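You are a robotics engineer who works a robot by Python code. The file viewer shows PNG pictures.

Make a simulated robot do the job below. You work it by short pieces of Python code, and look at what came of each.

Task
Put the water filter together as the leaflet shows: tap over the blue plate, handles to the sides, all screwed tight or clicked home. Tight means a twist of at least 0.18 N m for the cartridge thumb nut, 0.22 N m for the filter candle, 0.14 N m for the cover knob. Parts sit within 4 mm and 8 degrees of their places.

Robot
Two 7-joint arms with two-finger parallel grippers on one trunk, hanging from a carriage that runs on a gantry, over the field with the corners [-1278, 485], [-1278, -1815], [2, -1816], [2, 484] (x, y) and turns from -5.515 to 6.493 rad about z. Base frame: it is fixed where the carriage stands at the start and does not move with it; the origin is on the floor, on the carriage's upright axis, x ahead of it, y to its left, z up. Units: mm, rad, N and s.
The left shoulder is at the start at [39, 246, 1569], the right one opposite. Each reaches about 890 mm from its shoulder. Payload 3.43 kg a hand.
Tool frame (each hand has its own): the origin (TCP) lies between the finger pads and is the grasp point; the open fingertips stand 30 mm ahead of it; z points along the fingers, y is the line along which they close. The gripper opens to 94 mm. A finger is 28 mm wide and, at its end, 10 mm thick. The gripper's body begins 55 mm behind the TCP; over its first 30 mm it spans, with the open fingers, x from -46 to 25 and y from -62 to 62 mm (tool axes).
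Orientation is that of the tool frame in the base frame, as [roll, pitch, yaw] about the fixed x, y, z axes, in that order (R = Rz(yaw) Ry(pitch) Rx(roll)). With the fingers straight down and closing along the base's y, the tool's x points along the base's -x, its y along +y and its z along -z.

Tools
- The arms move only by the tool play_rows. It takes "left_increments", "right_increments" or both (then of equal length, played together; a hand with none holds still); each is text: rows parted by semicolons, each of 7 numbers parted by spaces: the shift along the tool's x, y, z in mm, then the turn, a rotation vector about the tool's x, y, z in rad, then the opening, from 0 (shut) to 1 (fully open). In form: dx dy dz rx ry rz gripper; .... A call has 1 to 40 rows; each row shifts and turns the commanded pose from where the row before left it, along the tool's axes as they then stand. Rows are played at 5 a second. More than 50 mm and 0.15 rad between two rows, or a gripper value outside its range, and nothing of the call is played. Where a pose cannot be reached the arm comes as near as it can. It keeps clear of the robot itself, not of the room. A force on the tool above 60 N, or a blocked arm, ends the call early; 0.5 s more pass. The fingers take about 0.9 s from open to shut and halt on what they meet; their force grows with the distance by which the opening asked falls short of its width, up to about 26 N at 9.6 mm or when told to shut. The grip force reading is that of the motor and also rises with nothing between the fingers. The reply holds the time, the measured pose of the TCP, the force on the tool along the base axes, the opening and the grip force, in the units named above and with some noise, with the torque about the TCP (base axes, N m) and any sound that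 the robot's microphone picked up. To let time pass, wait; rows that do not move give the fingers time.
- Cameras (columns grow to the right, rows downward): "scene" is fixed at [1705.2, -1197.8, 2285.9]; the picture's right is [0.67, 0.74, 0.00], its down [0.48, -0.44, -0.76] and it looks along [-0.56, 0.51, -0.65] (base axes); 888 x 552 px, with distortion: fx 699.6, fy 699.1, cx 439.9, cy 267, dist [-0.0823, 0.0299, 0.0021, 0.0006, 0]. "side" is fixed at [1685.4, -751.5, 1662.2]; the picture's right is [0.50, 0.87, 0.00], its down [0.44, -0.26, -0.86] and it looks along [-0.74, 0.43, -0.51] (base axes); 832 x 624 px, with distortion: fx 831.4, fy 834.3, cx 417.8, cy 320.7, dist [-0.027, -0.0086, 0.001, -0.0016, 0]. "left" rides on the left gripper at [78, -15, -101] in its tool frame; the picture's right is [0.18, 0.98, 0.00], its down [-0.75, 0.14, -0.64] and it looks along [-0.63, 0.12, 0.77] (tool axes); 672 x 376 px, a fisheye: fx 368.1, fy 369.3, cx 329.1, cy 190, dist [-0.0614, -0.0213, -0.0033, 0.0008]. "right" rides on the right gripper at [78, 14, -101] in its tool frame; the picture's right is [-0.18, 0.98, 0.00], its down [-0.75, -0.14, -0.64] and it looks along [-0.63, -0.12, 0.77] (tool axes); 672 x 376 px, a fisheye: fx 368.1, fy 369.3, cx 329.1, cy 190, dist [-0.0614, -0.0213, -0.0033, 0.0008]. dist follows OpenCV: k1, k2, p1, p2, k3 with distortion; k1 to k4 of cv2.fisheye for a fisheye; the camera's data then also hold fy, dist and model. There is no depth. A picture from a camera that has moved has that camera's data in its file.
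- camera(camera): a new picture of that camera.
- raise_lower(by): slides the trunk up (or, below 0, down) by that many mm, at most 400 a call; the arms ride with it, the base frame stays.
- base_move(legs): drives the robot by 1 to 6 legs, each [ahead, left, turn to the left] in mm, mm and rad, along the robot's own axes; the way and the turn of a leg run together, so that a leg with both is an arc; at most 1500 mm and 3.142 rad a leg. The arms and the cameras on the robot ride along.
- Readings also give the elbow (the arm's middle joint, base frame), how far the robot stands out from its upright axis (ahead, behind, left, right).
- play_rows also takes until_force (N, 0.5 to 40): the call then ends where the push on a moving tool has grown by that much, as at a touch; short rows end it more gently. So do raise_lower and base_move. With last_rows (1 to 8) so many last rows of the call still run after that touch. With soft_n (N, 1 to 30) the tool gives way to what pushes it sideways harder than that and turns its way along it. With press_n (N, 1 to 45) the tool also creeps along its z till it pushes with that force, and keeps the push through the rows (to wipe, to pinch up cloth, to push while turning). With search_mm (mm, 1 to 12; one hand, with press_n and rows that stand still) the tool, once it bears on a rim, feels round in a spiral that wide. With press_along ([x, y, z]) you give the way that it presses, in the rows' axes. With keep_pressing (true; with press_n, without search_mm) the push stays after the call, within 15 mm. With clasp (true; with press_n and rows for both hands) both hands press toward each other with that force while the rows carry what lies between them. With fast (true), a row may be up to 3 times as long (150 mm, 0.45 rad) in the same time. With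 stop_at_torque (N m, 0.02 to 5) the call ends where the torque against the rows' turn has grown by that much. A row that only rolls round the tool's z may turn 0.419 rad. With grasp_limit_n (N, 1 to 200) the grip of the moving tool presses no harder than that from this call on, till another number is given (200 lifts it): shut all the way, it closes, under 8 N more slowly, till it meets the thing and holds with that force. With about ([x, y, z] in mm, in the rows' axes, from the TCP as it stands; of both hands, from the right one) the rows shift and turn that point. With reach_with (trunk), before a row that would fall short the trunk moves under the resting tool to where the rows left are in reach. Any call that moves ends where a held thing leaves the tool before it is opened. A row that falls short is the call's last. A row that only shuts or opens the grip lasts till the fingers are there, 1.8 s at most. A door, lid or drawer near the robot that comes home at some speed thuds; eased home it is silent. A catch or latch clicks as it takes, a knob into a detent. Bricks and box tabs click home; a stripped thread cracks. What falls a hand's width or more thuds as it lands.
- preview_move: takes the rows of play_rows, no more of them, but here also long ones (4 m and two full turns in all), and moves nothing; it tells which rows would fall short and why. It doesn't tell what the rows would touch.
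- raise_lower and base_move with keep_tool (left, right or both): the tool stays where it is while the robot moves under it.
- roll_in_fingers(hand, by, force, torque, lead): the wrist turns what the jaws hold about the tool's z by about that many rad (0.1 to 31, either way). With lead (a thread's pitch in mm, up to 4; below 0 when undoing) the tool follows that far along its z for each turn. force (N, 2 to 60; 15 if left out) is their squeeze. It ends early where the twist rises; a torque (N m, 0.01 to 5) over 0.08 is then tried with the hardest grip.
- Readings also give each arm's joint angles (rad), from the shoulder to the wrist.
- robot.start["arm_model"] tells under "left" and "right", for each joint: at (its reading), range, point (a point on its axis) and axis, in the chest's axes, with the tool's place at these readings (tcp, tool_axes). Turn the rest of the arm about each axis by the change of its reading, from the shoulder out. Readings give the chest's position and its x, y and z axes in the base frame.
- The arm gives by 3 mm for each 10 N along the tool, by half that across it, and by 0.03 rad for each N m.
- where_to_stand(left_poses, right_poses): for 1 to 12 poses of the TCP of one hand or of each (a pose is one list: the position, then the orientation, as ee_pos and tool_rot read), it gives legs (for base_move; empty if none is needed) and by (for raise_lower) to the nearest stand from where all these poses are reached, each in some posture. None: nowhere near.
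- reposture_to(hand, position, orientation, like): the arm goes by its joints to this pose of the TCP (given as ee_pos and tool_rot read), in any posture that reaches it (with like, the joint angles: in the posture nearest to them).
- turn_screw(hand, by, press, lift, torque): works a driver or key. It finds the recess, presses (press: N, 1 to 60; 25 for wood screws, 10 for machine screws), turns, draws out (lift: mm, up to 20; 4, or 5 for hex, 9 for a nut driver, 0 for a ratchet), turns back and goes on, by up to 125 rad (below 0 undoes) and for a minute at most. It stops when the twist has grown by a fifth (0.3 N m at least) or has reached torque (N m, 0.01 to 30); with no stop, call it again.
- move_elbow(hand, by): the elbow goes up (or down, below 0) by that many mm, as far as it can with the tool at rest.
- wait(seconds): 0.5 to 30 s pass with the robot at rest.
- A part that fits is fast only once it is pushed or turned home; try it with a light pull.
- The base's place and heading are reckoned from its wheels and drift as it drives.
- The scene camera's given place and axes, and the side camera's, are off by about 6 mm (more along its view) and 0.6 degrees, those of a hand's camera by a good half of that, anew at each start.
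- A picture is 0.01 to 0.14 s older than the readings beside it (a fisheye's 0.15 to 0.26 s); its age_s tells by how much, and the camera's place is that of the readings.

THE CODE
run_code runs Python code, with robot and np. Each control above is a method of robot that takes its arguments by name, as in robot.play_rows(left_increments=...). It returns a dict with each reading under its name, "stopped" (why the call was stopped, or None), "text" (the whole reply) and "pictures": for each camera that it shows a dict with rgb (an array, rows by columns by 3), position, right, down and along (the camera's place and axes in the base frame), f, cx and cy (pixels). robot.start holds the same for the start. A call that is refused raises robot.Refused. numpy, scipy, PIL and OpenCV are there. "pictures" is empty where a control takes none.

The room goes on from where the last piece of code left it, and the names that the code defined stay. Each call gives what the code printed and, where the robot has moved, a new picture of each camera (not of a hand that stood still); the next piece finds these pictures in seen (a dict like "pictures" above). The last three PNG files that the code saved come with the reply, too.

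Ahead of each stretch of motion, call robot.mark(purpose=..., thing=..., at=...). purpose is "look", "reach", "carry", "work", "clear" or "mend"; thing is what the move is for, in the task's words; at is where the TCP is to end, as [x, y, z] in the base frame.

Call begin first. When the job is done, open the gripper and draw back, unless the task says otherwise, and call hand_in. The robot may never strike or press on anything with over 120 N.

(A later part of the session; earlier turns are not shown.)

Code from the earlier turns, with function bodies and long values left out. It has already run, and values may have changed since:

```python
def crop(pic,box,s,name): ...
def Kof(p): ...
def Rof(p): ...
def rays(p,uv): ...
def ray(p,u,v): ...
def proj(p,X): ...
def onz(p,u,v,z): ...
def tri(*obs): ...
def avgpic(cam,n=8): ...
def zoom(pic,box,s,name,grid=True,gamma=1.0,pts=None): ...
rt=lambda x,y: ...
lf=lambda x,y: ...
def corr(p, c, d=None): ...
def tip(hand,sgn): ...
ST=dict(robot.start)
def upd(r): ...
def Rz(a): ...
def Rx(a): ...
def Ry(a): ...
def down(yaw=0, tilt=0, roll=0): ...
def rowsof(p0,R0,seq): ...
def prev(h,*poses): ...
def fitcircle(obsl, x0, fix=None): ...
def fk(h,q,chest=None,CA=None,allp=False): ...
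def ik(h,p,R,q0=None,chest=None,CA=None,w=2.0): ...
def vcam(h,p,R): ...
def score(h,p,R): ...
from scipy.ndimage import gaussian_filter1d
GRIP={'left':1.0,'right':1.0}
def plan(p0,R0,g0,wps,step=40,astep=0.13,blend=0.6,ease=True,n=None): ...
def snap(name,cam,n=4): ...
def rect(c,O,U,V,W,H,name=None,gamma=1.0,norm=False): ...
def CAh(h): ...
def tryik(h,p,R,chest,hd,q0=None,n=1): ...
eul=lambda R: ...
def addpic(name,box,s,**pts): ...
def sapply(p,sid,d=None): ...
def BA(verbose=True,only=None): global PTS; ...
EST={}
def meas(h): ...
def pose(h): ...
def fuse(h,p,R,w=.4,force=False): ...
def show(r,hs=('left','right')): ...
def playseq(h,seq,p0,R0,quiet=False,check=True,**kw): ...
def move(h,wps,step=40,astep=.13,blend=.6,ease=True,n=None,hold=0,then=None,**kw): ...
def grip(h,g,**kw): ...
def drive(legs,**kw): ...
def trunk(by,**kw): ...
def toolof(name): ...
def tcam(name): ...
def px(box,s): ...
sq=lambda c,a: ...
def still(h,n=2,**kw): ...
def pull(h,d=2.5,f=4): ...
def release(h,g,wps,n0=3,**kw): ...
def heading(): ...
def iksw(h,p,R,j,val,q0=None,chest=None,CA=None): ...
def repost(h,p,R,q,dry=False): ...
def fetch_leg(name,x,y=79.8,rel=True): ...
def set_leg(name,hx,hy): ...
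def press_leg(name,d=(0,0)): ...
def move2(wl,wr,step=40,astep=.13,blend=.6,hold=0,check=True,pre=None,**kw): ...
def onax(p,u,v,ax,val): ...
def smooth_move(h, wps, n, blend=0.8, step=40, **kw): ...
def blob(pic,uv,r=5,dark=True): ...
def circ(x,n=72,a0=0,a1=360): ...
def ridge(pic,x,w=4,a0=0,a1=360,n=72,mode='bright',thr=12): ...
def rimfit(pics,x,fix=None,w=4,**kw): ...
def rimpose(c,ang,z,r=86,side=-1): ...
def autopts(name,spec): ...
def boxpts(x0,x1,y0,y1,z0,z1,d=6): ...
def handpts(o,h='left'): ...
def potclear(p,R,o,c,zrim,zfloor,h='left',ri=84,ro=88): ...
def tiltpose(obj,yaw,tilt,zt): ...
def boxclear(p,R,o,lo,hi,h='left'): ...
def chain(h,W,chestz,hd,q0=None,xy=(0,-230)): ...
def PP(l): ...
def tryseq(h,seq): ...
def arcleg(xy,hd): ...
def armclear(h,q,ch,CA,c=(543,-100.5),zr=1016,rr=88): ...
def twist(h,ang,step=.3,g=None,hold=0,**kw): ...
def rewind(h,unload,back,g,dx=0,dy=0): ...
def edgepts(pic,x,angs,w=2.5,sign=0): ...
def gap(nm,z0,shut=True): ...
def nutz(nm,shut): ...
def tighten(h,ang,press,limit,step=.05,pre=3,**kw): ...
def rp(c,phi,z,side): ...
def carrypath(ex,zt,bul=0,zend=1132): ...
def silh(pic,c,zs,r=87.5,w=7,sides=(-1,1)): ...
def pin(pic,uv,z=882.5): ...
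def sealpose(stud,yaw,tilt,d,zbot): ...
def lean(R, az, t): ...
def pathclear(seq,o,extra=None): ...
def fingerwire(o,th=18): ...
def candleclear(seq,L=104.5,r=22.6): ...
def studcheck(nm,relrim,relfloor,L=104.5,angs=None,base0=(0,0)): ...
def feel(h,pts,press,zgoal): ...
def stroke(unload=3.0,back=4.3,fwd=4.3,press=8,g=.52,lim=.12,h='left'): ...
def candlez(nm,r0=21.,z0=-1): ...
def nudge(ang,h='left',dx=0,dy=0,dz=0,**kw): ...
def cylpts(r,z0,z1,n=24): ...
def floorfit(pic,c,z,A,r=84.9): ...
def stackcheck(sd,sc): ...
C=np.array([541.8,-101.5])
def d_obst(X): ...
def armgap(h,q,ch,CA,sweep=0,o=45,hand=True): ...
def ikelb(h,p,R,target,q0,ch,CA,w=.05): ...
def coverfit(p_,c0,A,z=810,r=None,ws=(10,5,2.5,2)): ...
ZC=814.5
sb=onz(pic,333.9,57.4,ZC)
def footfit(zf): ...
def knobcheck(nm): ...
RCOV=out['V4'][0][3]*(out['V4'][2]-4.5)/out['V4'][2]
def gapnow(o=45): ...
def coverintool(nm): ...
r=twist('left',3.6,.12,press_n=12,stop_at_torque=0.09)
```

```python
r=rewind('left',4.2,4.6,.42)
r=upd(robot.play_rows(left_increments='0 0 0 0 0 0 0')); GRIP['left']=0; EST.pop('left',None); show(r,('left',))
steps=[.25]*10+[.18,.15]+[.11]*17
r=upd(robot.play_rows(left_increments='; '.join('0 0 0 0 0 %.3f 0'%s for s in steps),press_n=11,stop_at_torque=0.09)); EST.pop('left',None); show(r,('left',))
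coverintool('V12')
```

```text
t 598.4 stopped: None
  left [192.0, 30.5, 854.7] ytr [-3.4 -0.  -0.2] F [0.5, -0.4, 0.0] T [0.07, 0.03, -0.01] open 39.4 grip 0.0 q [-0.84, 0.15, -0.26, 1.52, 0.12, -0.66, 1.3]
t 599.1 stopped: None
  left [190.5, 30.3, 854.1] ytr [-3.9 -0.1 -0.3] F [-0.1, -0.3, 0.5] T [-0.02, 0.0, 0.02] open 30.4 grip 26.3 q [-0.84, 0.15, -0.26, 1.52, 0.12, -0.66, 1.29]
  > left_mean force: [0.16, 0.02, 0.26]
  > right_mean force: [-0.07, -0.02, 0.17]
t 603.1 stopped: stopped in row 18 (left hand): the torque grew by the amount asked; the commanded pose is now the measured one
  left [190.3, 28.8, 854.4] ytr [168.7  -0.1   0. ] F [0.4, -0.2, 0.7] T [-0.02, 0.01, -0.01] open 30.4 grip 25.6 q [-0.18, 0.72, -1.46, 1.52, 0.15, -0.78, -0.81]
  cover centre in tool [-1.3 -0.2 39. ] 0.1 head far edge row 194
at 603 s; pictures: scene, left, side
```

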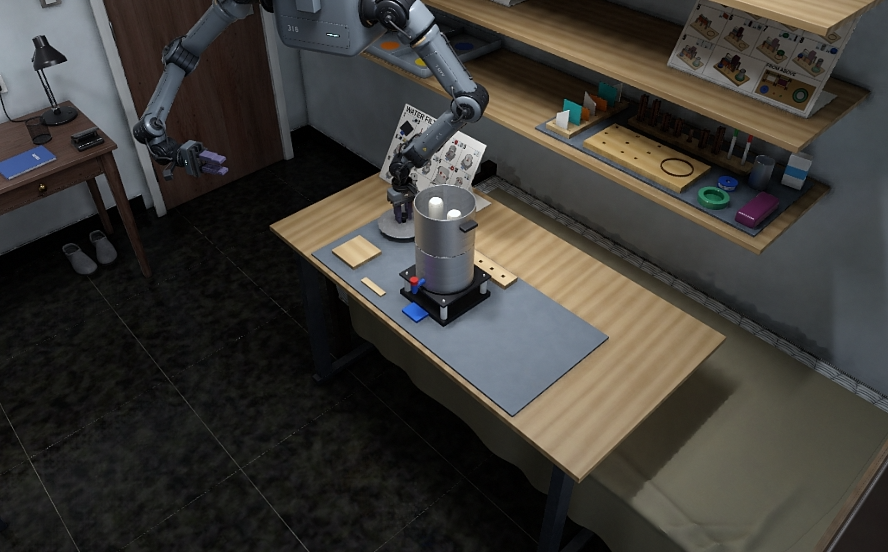

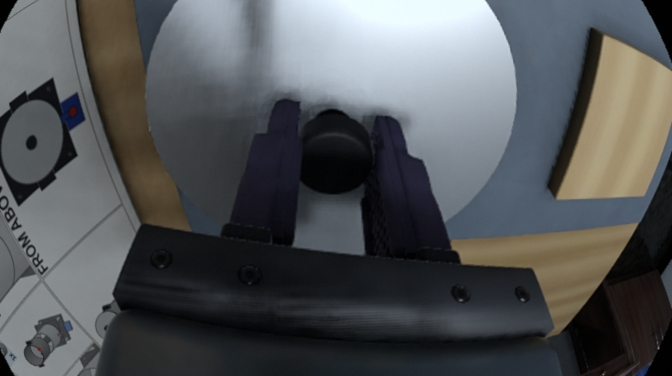

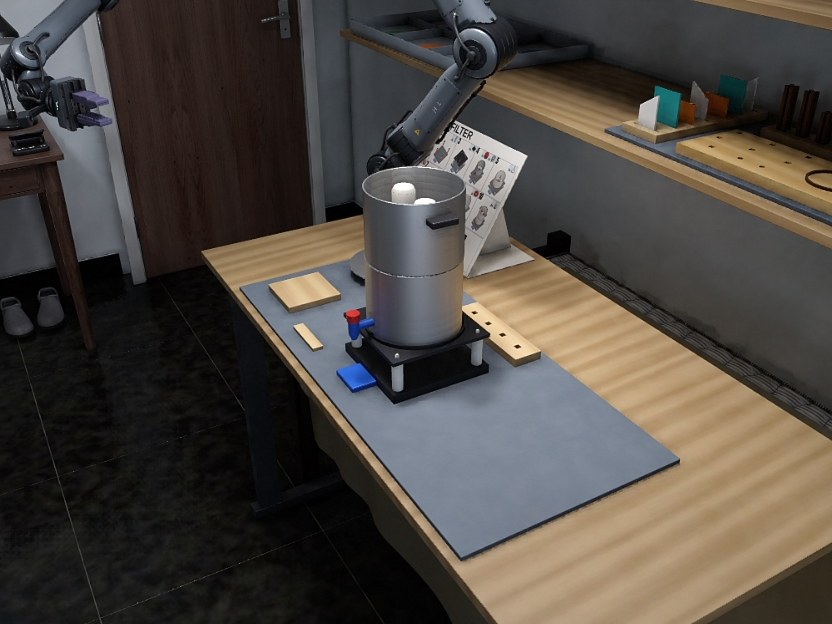

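```python
rows=['0 0 0 0 0 0 0']*3+['0 0 0 0 0 0.04 0']*3+['0 0 0 0 0 0 0']
r=upd(robot.play_rows(left_increments='; '.join(rows),press_n=12)); EST.pop('left',None); show(r,('left',))
for i in range(7):
    if r['left_wrist_torque'][2]>0.23: break
    r=nudge(0.05,press_n=12)
```

```text
t 604.6 stopped: None
  left [190.1, 28.8, 854.3] ytr [162.2  -0.1  -0. ] F [1.5, 0.4, 13.5] T [0.05, -0.01, 0.2] open 30.4 grip 25.7 q [-0.15, 0.72, -1.5, 1.52, 0.15, -0.78, -0.89]
t 605.2 stopped: None
  left [190.1, 28.7, 854.3] ytr [159.7  -0.    0.1] F [2.2, 1.1, 12.3] T [0.03, 0.02, 0.2] open 30.4 grip 26.5 q [-0.14, 0.72, -1.52, 1.52, 0.15, -0.78, -0.92]
t 605.9 stopped: None
  left [190.0, 28.7, 854.3] ytr [156.8  -0.1   0.1] F [2.2, -0.4, 12.1] T [0.01, -0.04, 0.25] open 30.4 grip 25.8 q [-0.13, 0.72, -1.54, 1.52, 0.15, -0.78, -0.96]
at 606 s; pictures: scene, left, side
```

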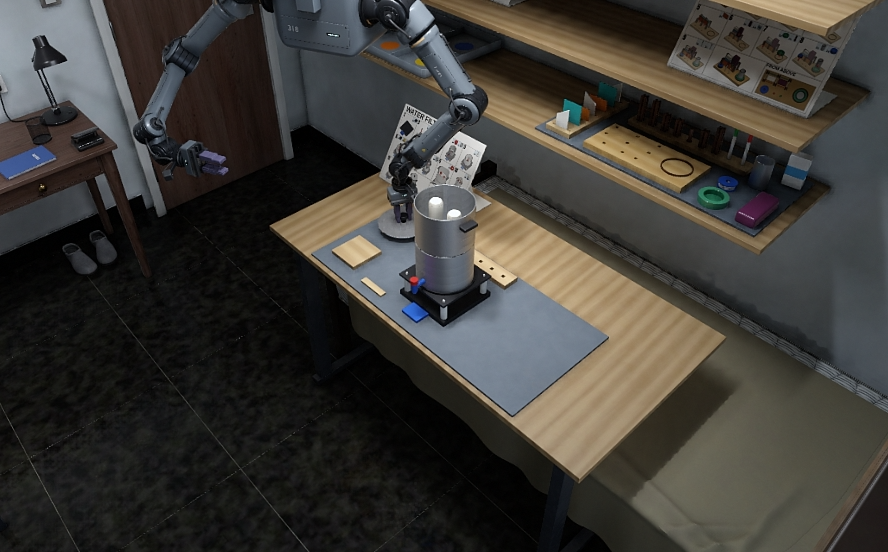

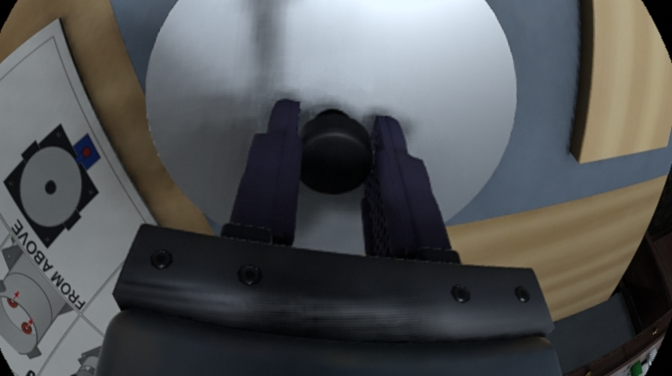

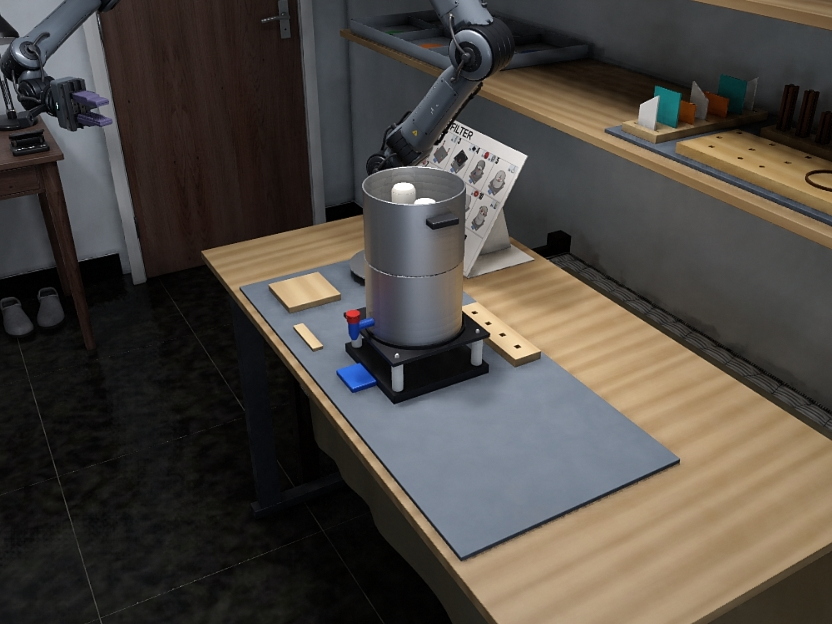

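```python
p0,R0=pose('left'); CT=np.array([-1.3,-0.2,39.0])
RC_=down(-180,0)
Pt=np.r_[C,1146+26+14.]-RC_@CT; print(Pt)
wps=[(p0+[2,2,55],R0,0),((290,85,1040),down(-198,0),0),((440,115,1225),down(-192,0),0),((520,-40,1243),down(-184,0),0),(Pt,RC_,0)]
seq=plan(p0,R0,0,wps,step=38,blend=1.0)
def coverpts(p,R): return np.vstack([circ([CT[0],CT[1],CT[2],90.3],48),circ([CT[0],CT[1],CT[2]+27,85],48)])@R.T+p
def leafd(X):
    n=np.array([0,-(1044-780),(328-185)],float); n/=np.linalg.norm(n); d=(X-[0,185,780])@n; return np.where((X[:,0]<300)&(X[:,2]<1060),d,999).min()
q=np.array(ST['left_joint angles']); ch=np.array(ST['chest position']); CA=np.array(ST['chest axes']).T
for s in seq[1::2]+[seq[-1]]:
    q,e=ik('left',s[0],s[1],q); X=coverpts(*s[:2]); D=d_obst(X); g_=armgap('left',q,ch,CA,o=31); J=fk('left',q,allp=True)[2]
    print(s[0].round(),q.round(2).tolist(),round(e,1),J[3].round(),'cover: tank',D['tank'].min().round(),'handle',D['handle'].min().round(),'leaf',leafd(X).round(),'| arm shelf',g_['shelf'],'tank',g_['tank'])
print(tryseq('left',seq))
```

```text
[ 543.1 -101.7 1225. ]
[198.  34. 908.] [-0.18, 0.85, -1.51, 1.75, 0.21, -0.88, -1.03] 0.0 [ 438.  136. 1348.] cover: tank 193.0 handle 302.0 leaf 87.0 | arm shelf (194, 'elbow') tank (174, 'cam')
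[234.  54. 965.] [-0.23, 1.05, -1.49, 1.97, 0.26, -0.89, -1.03] 0.0 [ 478.  155. 1400.] cover: tank 168.0 handle 243.0 leaf 97.0 | arm shelf (175, 'elbow') tank (151, 'cam')
[ 275.   76. 1020.] [-0.27, 1.27, -1.5, 2.14, 0.3, -0.85, -1.0] 0.0 [ 515.  160. 1464.] cover: tank 144.0 handle 189.0 leaf 103.0 | arm shelf (170, 'elbow') tank (133, 'cam')
[ 319.   91. 1075.] [-0.28, 1.51, -1.51, 2.29, 0.31, -0.76, -0.93] 0.0 [ 543.  151. 1540.] cover: tank 118.0 handle 140.0 leaf 119.0 | arm shelf (179, 'elbow') tank (124, 'cam')
[ 364.  100. 1131.] [-0.29, 1.77, -1.51, 2.4, 0.28, -0.62, -0.84] 0.0 [ 555.  129. 1625.] cover: tank 92.0 handle 104.0 leaf 999.0 | arm shelf (201, 'elbow') tank (137, 'cam')
[ 409.  109. 1187.] [-0.3, 2.04, -1.52, 2.46, 0.28, -0.42, -0.74] 0.0 [ 546.   96. 1710.] cover: tank 71.0 handle 99.0 leaf 999.0 | arm shelf (212, 'j5') tank (133, 'tips')
[ 450.   92. 1226.] [-0.19, 2.24, -1.47, 2.48, 0.12, -0.25, -0.58] 0.0 [ 518.   85. 1771.] cover: tank 45.0 handle 90.0 leaf 999.0 | arm shelf (236, 'j5') tank (110, 'tips')
[ 483.   31. 1235.] [0.2, 2.2, -1.33, 2.45, -0.41, -0.19, -0.32] 0.0 [ 497.  147. 1763.] cover: tank 23.0 handle 43.0 leaf 999.0 | arm shelf (183, 'elbow') tank (65, 'tips')
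[ 516.  -33. 1240.] [0.42, 2.03, -1.16, 2.36, -0.78, -0.13, -0.11] 0.0 [ 515.  167. 1710.] cover: tank 28.0 handle 41.0 leaf 999.0 | arm shelf (163, 'elbow') tank (64, 'tips')
[ 539.  -90. 1228.] [0.32, 1.85, -0.9, 2.23, -0.95, -0.12, 0.02] 0.0 [ 544.  141. 1662.] cover: tank 16.0 handle 29.0 leaf 999.0 | arm shelf (189, 'elbow') tank (52, 'tips')
[ 543. -102. 1225.] [0.19, 1.83, -0.78, 2.2, -0.96, -0.11, 0.05] 0.0 [ 550.  129. 1658.] cover: tank 13.0 handle 26.0 leaf 999.0 | arm shelf (201, 'elbow') tank (49, 'tips')
every row is in reach
at 606 s; pictures: scene, side
```

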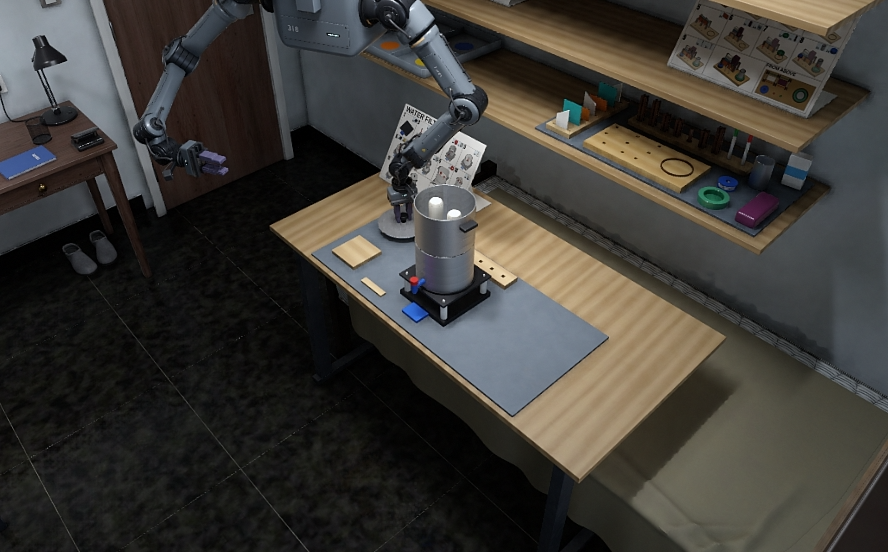

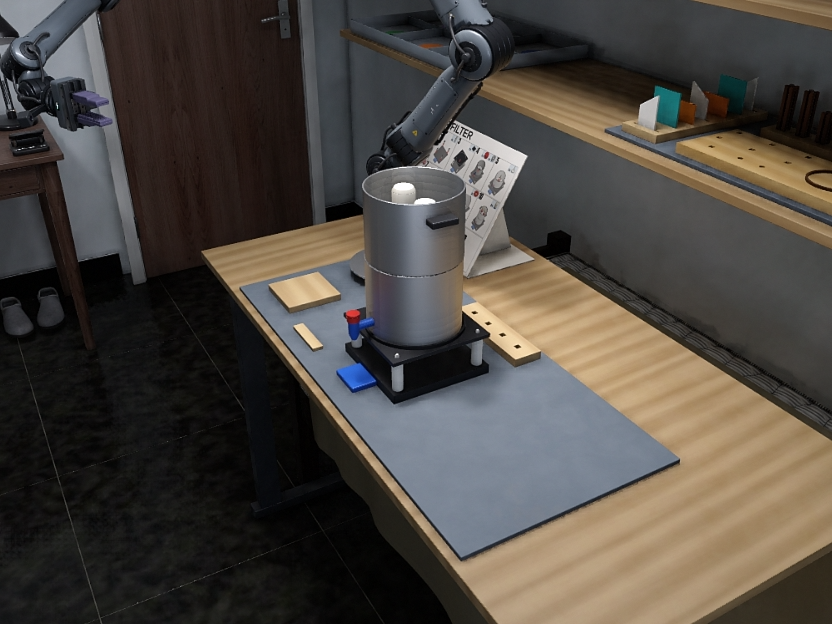

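```python
robot.mark(purpose='carry',thing='cover',at=[543,-102,1187])
wps=[(p0+[2,2,58],R0,0),((300,85,1035),down(-198,0),0),((470,125,1222),down(-192,0),0),((530,-40,1245),down(-184,0),0),(Pt,RC_,0)]
seq=plan(p0,R0,0,wps,step=38,blend=1.0)
seq=[(p0+[0,0,4],R0,0),(p0+[0,0,12],R0,0)]+seq
print([s[0].round().tolist() for s in seq[:5]], min(d_obst(coverpts(*s[:2]))['tank'].min() for s in seq))
r=playseq('left',seq+[seq[-1]]*2,p0,R0); print(r['left_elbow'])
sd=snap('SD9','side',5); sc=snap('SC9','scene',5); rc=snap('RC9','right',5); pic=snap('W1','left',4)
zoom(sd,(345,120,485,240),8,'a.png',gamma=.8); zoom(sc,(400,155,490,235),12,'b.png',gamma=.8); zoom(rc,(310,0,400,100),10,'c.png',gamma=.7)
```

```text
[[190.0, 29.0, 858.0], [190.0, 29.0, 866.0], [191.0, 29.0, 875.0], [198.0, 34.0, 909.0], [215.0, 42.0, 938.0]] 13.0
t 610.9 stopped: None
  left [543.0, -104.3, 1219.3] ytr [179.5  -0.    0.2] F [-0.3, 0.1, -2.5] T [0.04, 0.04, 0.0] open 30.4 grip 26.1 q [-0.36, 2.08, -0.5, 2.2, -0.58, -0.05, 0.14]
  > left_mean force: [0.26, -0.18, -2.43]
  > right_mean force: [-0.07, -0.21, -0.06]
[550.0, 55.6, 1727.8]
at 611 s; pictures: scene, left, side, a.png, b.png, c.png
```

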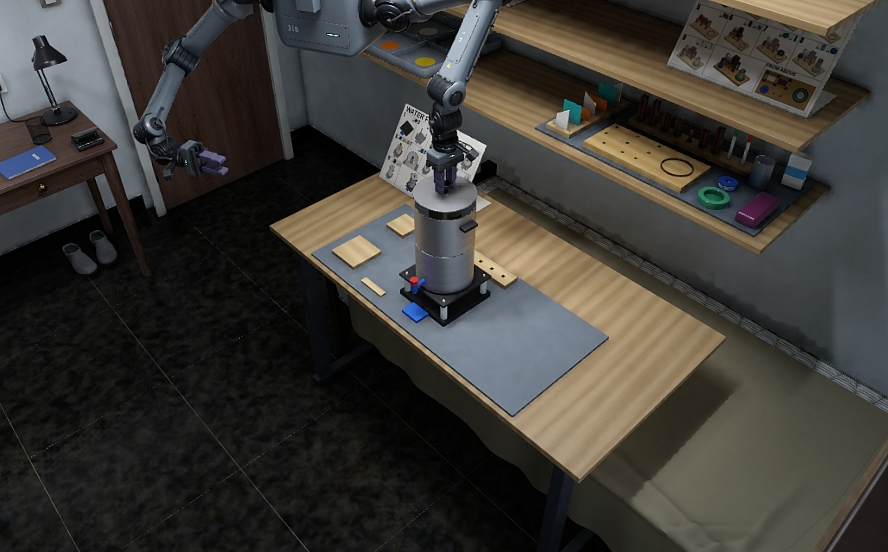

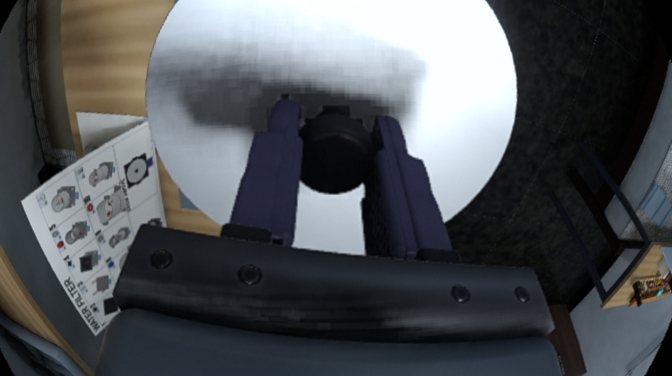

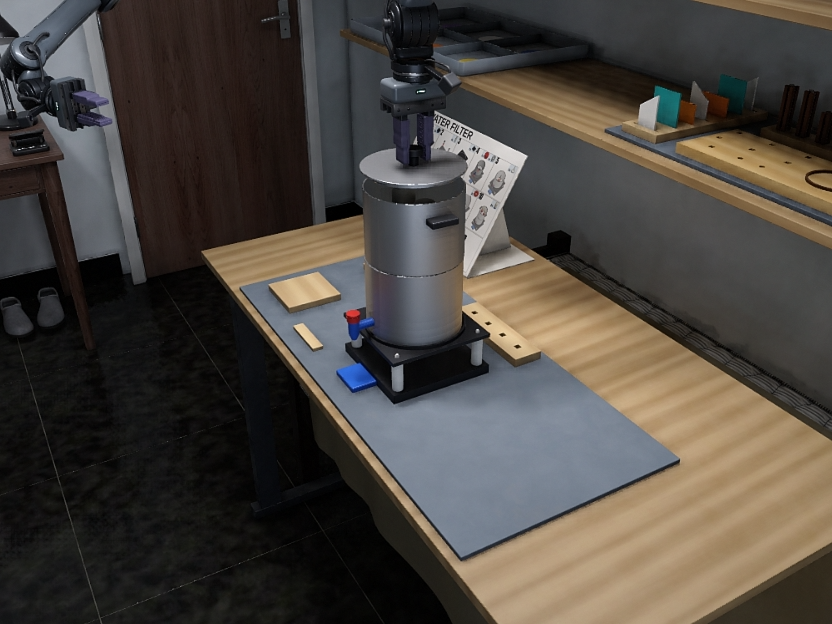

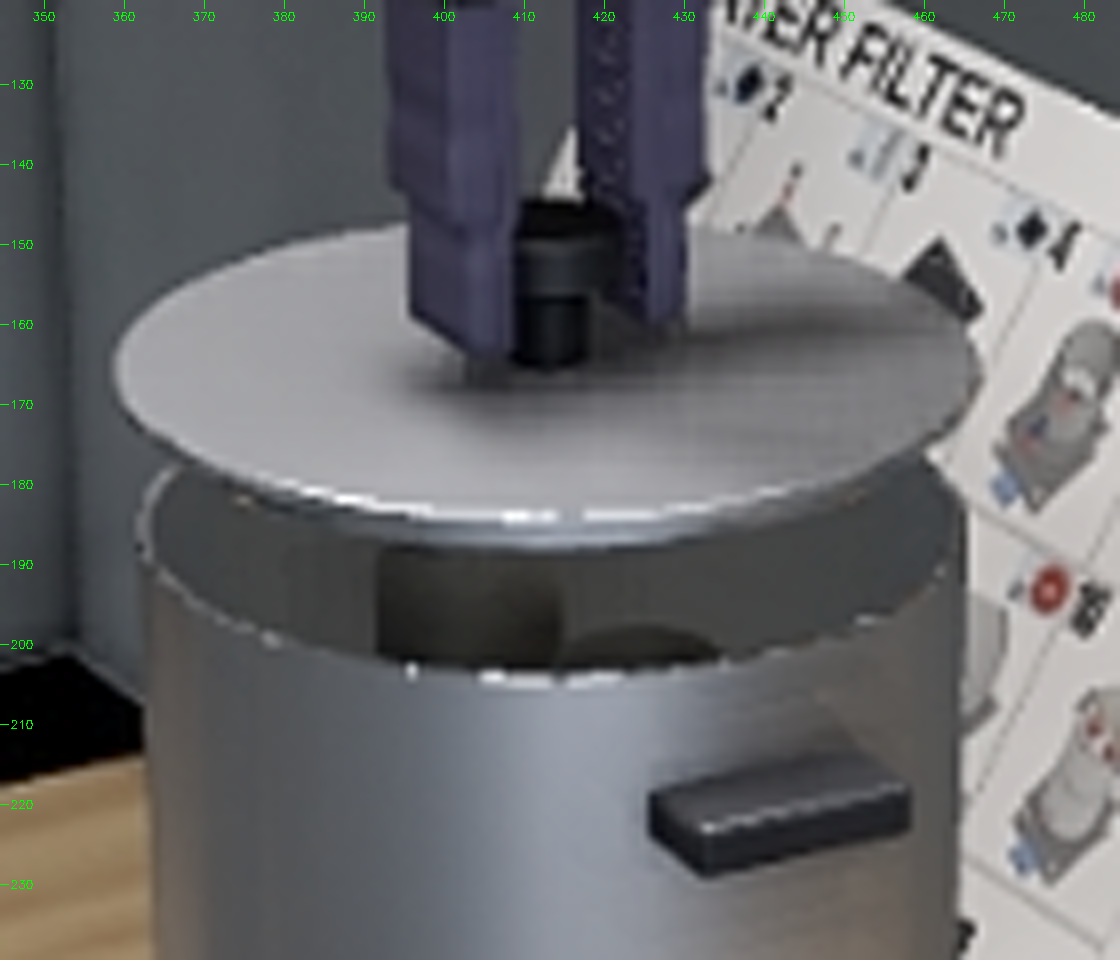

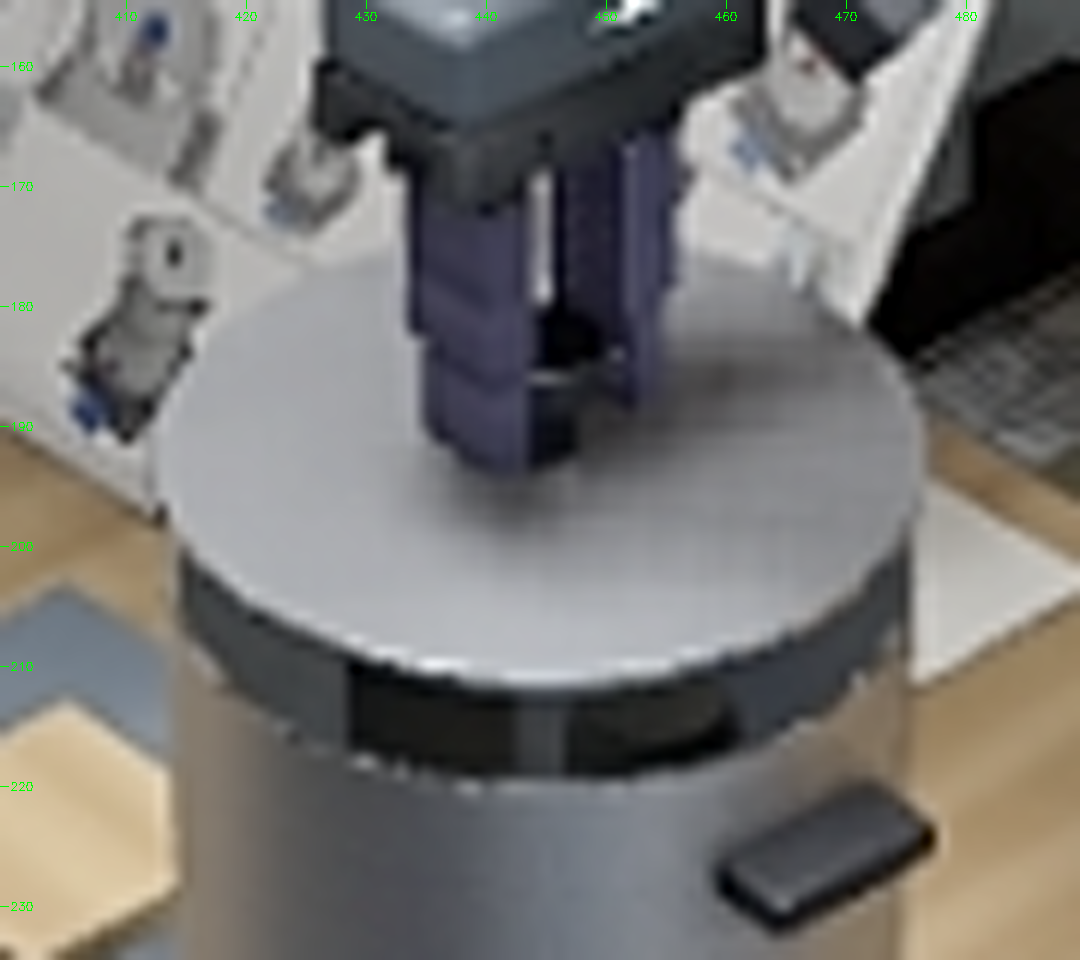

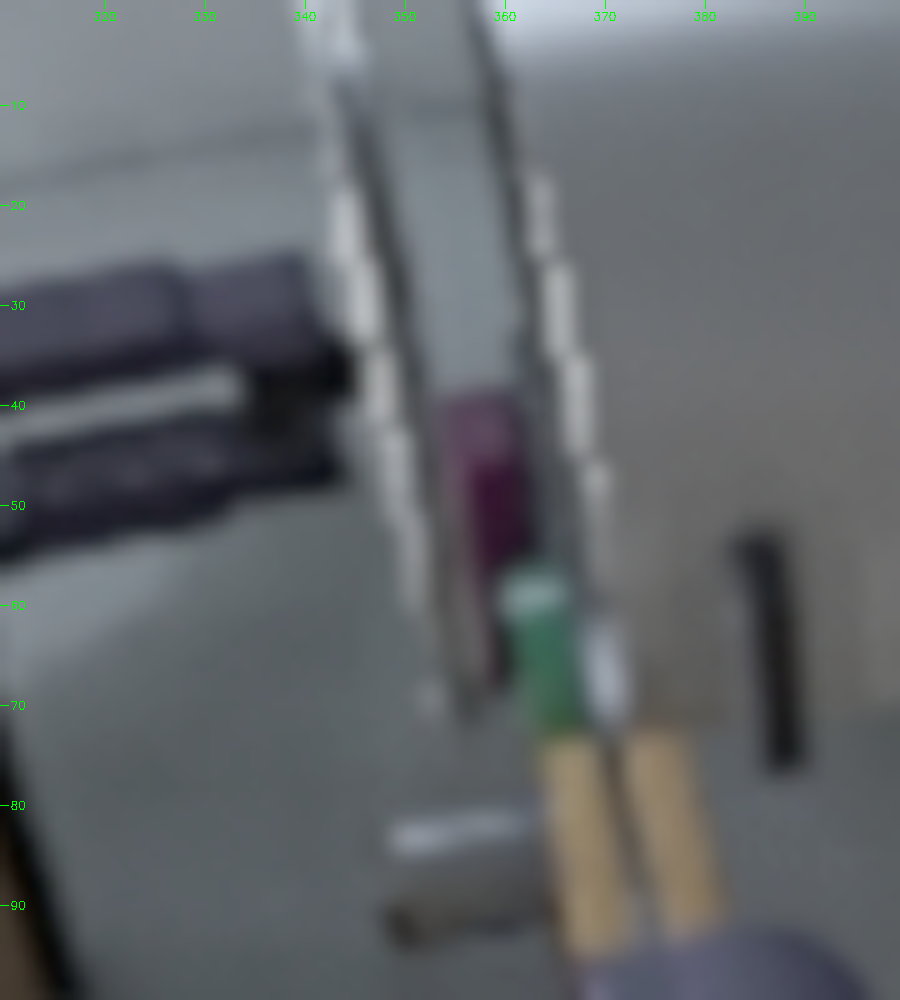

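```python
tp,Rt=toolof('W1'); cw=tp+Rt@CT; print('cover by readings',cw,'tcp',tp,ST['left_ee_pos'])
def sidefit(pic_,cz,c0,r=90.3,dA=28):
    o=np.array(pic_['position']); azv=np.degrees(np.arctan2(*(np.array(c0[:2])-o[:2])[[1,0]]))
    res=[]
    for sg in (1,-1):
        A=azv+sg*94+np.arange(-dA,dA+1,4)
        uv=np.array(edgepts(pic_,[c0[0],c0[1],cz,r],A,5)); d=rays(pic_,uv); X=o+d*((cz-o[2])/d[:,2])[:,None]
        rr=np.hypot(X[:,0]-c0[0],X[:,1]-c0[1])-r; res.append(np.median(rr))
    n=np.array([np.sin(np.radians(azv)),-np.cos(np.radians(azv))])
    return n.round(2),round((res[1]-res[0])/2,2),round(r+np.mean(res),1)
for nm,p_ in (('side',sd),('scene',sc)):
    print(nm,'cover',sidefit(p_,cw[2]-1,C,dA=12))
    s=silh(p_,C,np.linspace(1085,1138,12),w=6); print('    tank',s, 'offset',(s[1][1]-s[-1][1])/2)
    s=silh(p_,C,np.linspace(1030,1080,12),w=6); print('    tank low',s, 'offset',(s[1][1]-s[-1][1])/2)
zoom(sd,(345,120,485,240),8,'a.png',gamma=.8,pts=np.vstack([proj(sd,circ([*C,cw[2],90.3],72)),proj(sd,circ([*C,1145.3,87.7],72))]))
zoom(sc,(400,155,490,235),12,'b.png',gamma=.8,pts=np.vstack([proj(sc,circ([*C,cw[2],90.3],72)),proj(sc,circ([*C,1145.3,87.7],72))]))
zoom(rc,(310,0,400,100),10,'c.png',gamma=.7,pts=np.vstack([proj(rc,circ([*C,cw[2],90.3],72)),proj(rc,circ([*C,1145.3,87.7],72))]))
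```

```text
cover by readings [ 542.7 -104.2 1179.8] tcp [ 543.8 -104.2 1218.8] [543.0, -104.3, 1219.3]
side cover (array([0.5, 0.9]), np.float64(-0.5), np.float64(90.0))
    tank {-1: ([-0.43, -0.9], 0.2, 2.4), 1: ([0.55, 0.84], 0.1, 1.0)} offset -0.05
    tank low {-1: ([-0.43, -0.9], 0.2, 0.2), 1: ([0.55, 0.84], 0.2, 1.1)} offset 0.0
scene cover (array([0.7, 0.7]), np.float64(-0.62), np.float64(89.2))
    tank {-1: ([-0.64, -0.77], 0.3, 2.6), 1: ([0.72, 0.69], -0.1, 0.5)} offset -0.2
    tank low {-1: ([-0.64, -0.77], 0.6, 1.7), 1: ([0.72, 0.69], -0.1, 2.0)} offset -0.35
at 611 s; pictures: a.png, b.png, c.png
```

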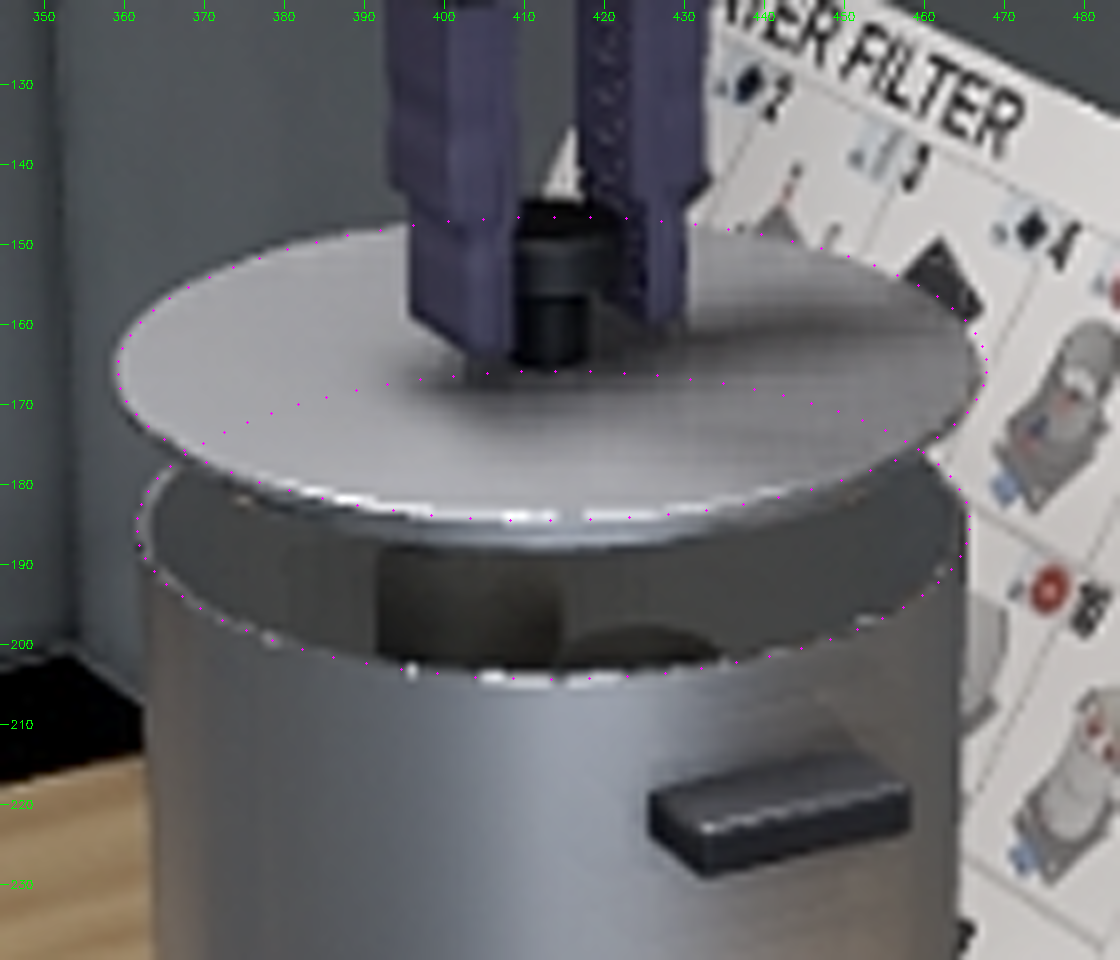

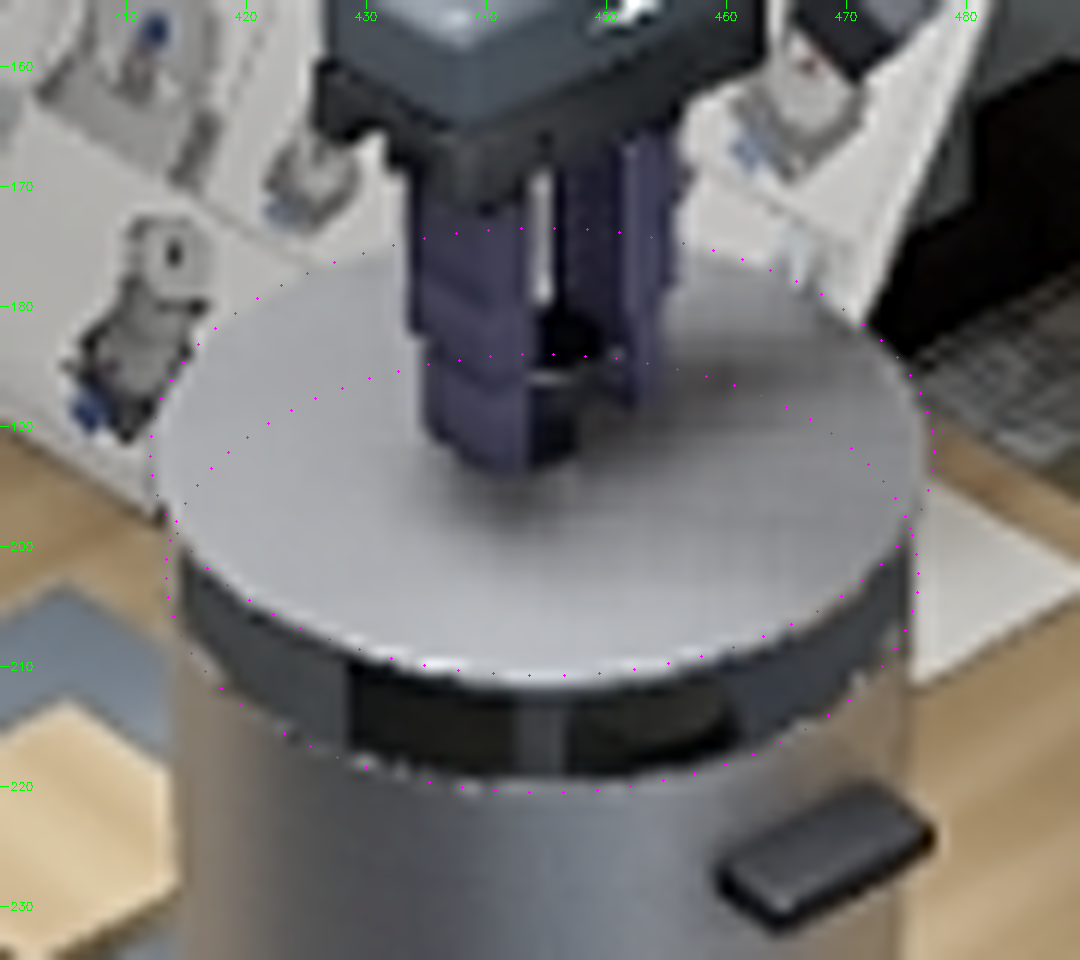

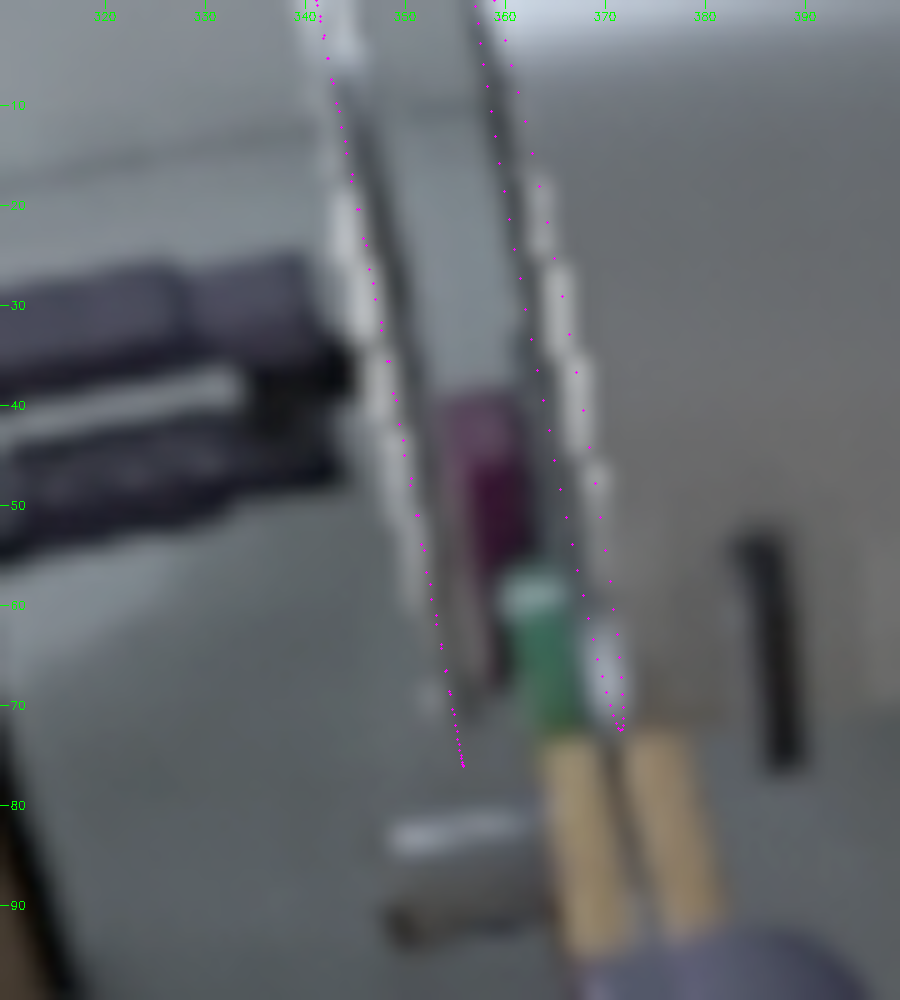

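```python
p0,R0=pose('left')
d=np.array([-1.0,1.8,0])
zs=[5,10,14,17,20,22.5,25,27.5,30,32,34,36]
seq=[(p0+d*min(1,(i+1)/2)+[0,0,-z],R0,0) for i,z in enumerate(zs)]
r=playseq('left',seq,p0,R0,check=False,until_force=4)
sd=snap('SD10','side',5); sc=snap('SC10','scene',5); rc=snap('RC10','right',5); coverintool('W2') if False else None
zoom(sd,(345,130,485,250),8,'a.png',gamma=.8); zoom(rc,(320,0,410,100),10,'c.png',gamma=.7)
```

```text
t 613.9 stopped: stopped in row 12 (left hand): the force on the tool changed by as much as was asked; the commanded pose now lies on the row's line, as far along as the tool got
  left [541.2, -101.2, 1186.8] ytr [179.4   0.1   0.1] F [-1.2, 0.8, 0.1] T [0.07, 0.04, 0.01] open 30.4 grip 25.9 q [-0.46, 1.98, -0.42, 2.15, -0.6, -0.1, 0.1]
at 614 s; pictures: scene, left, side, a.png, c.png
```

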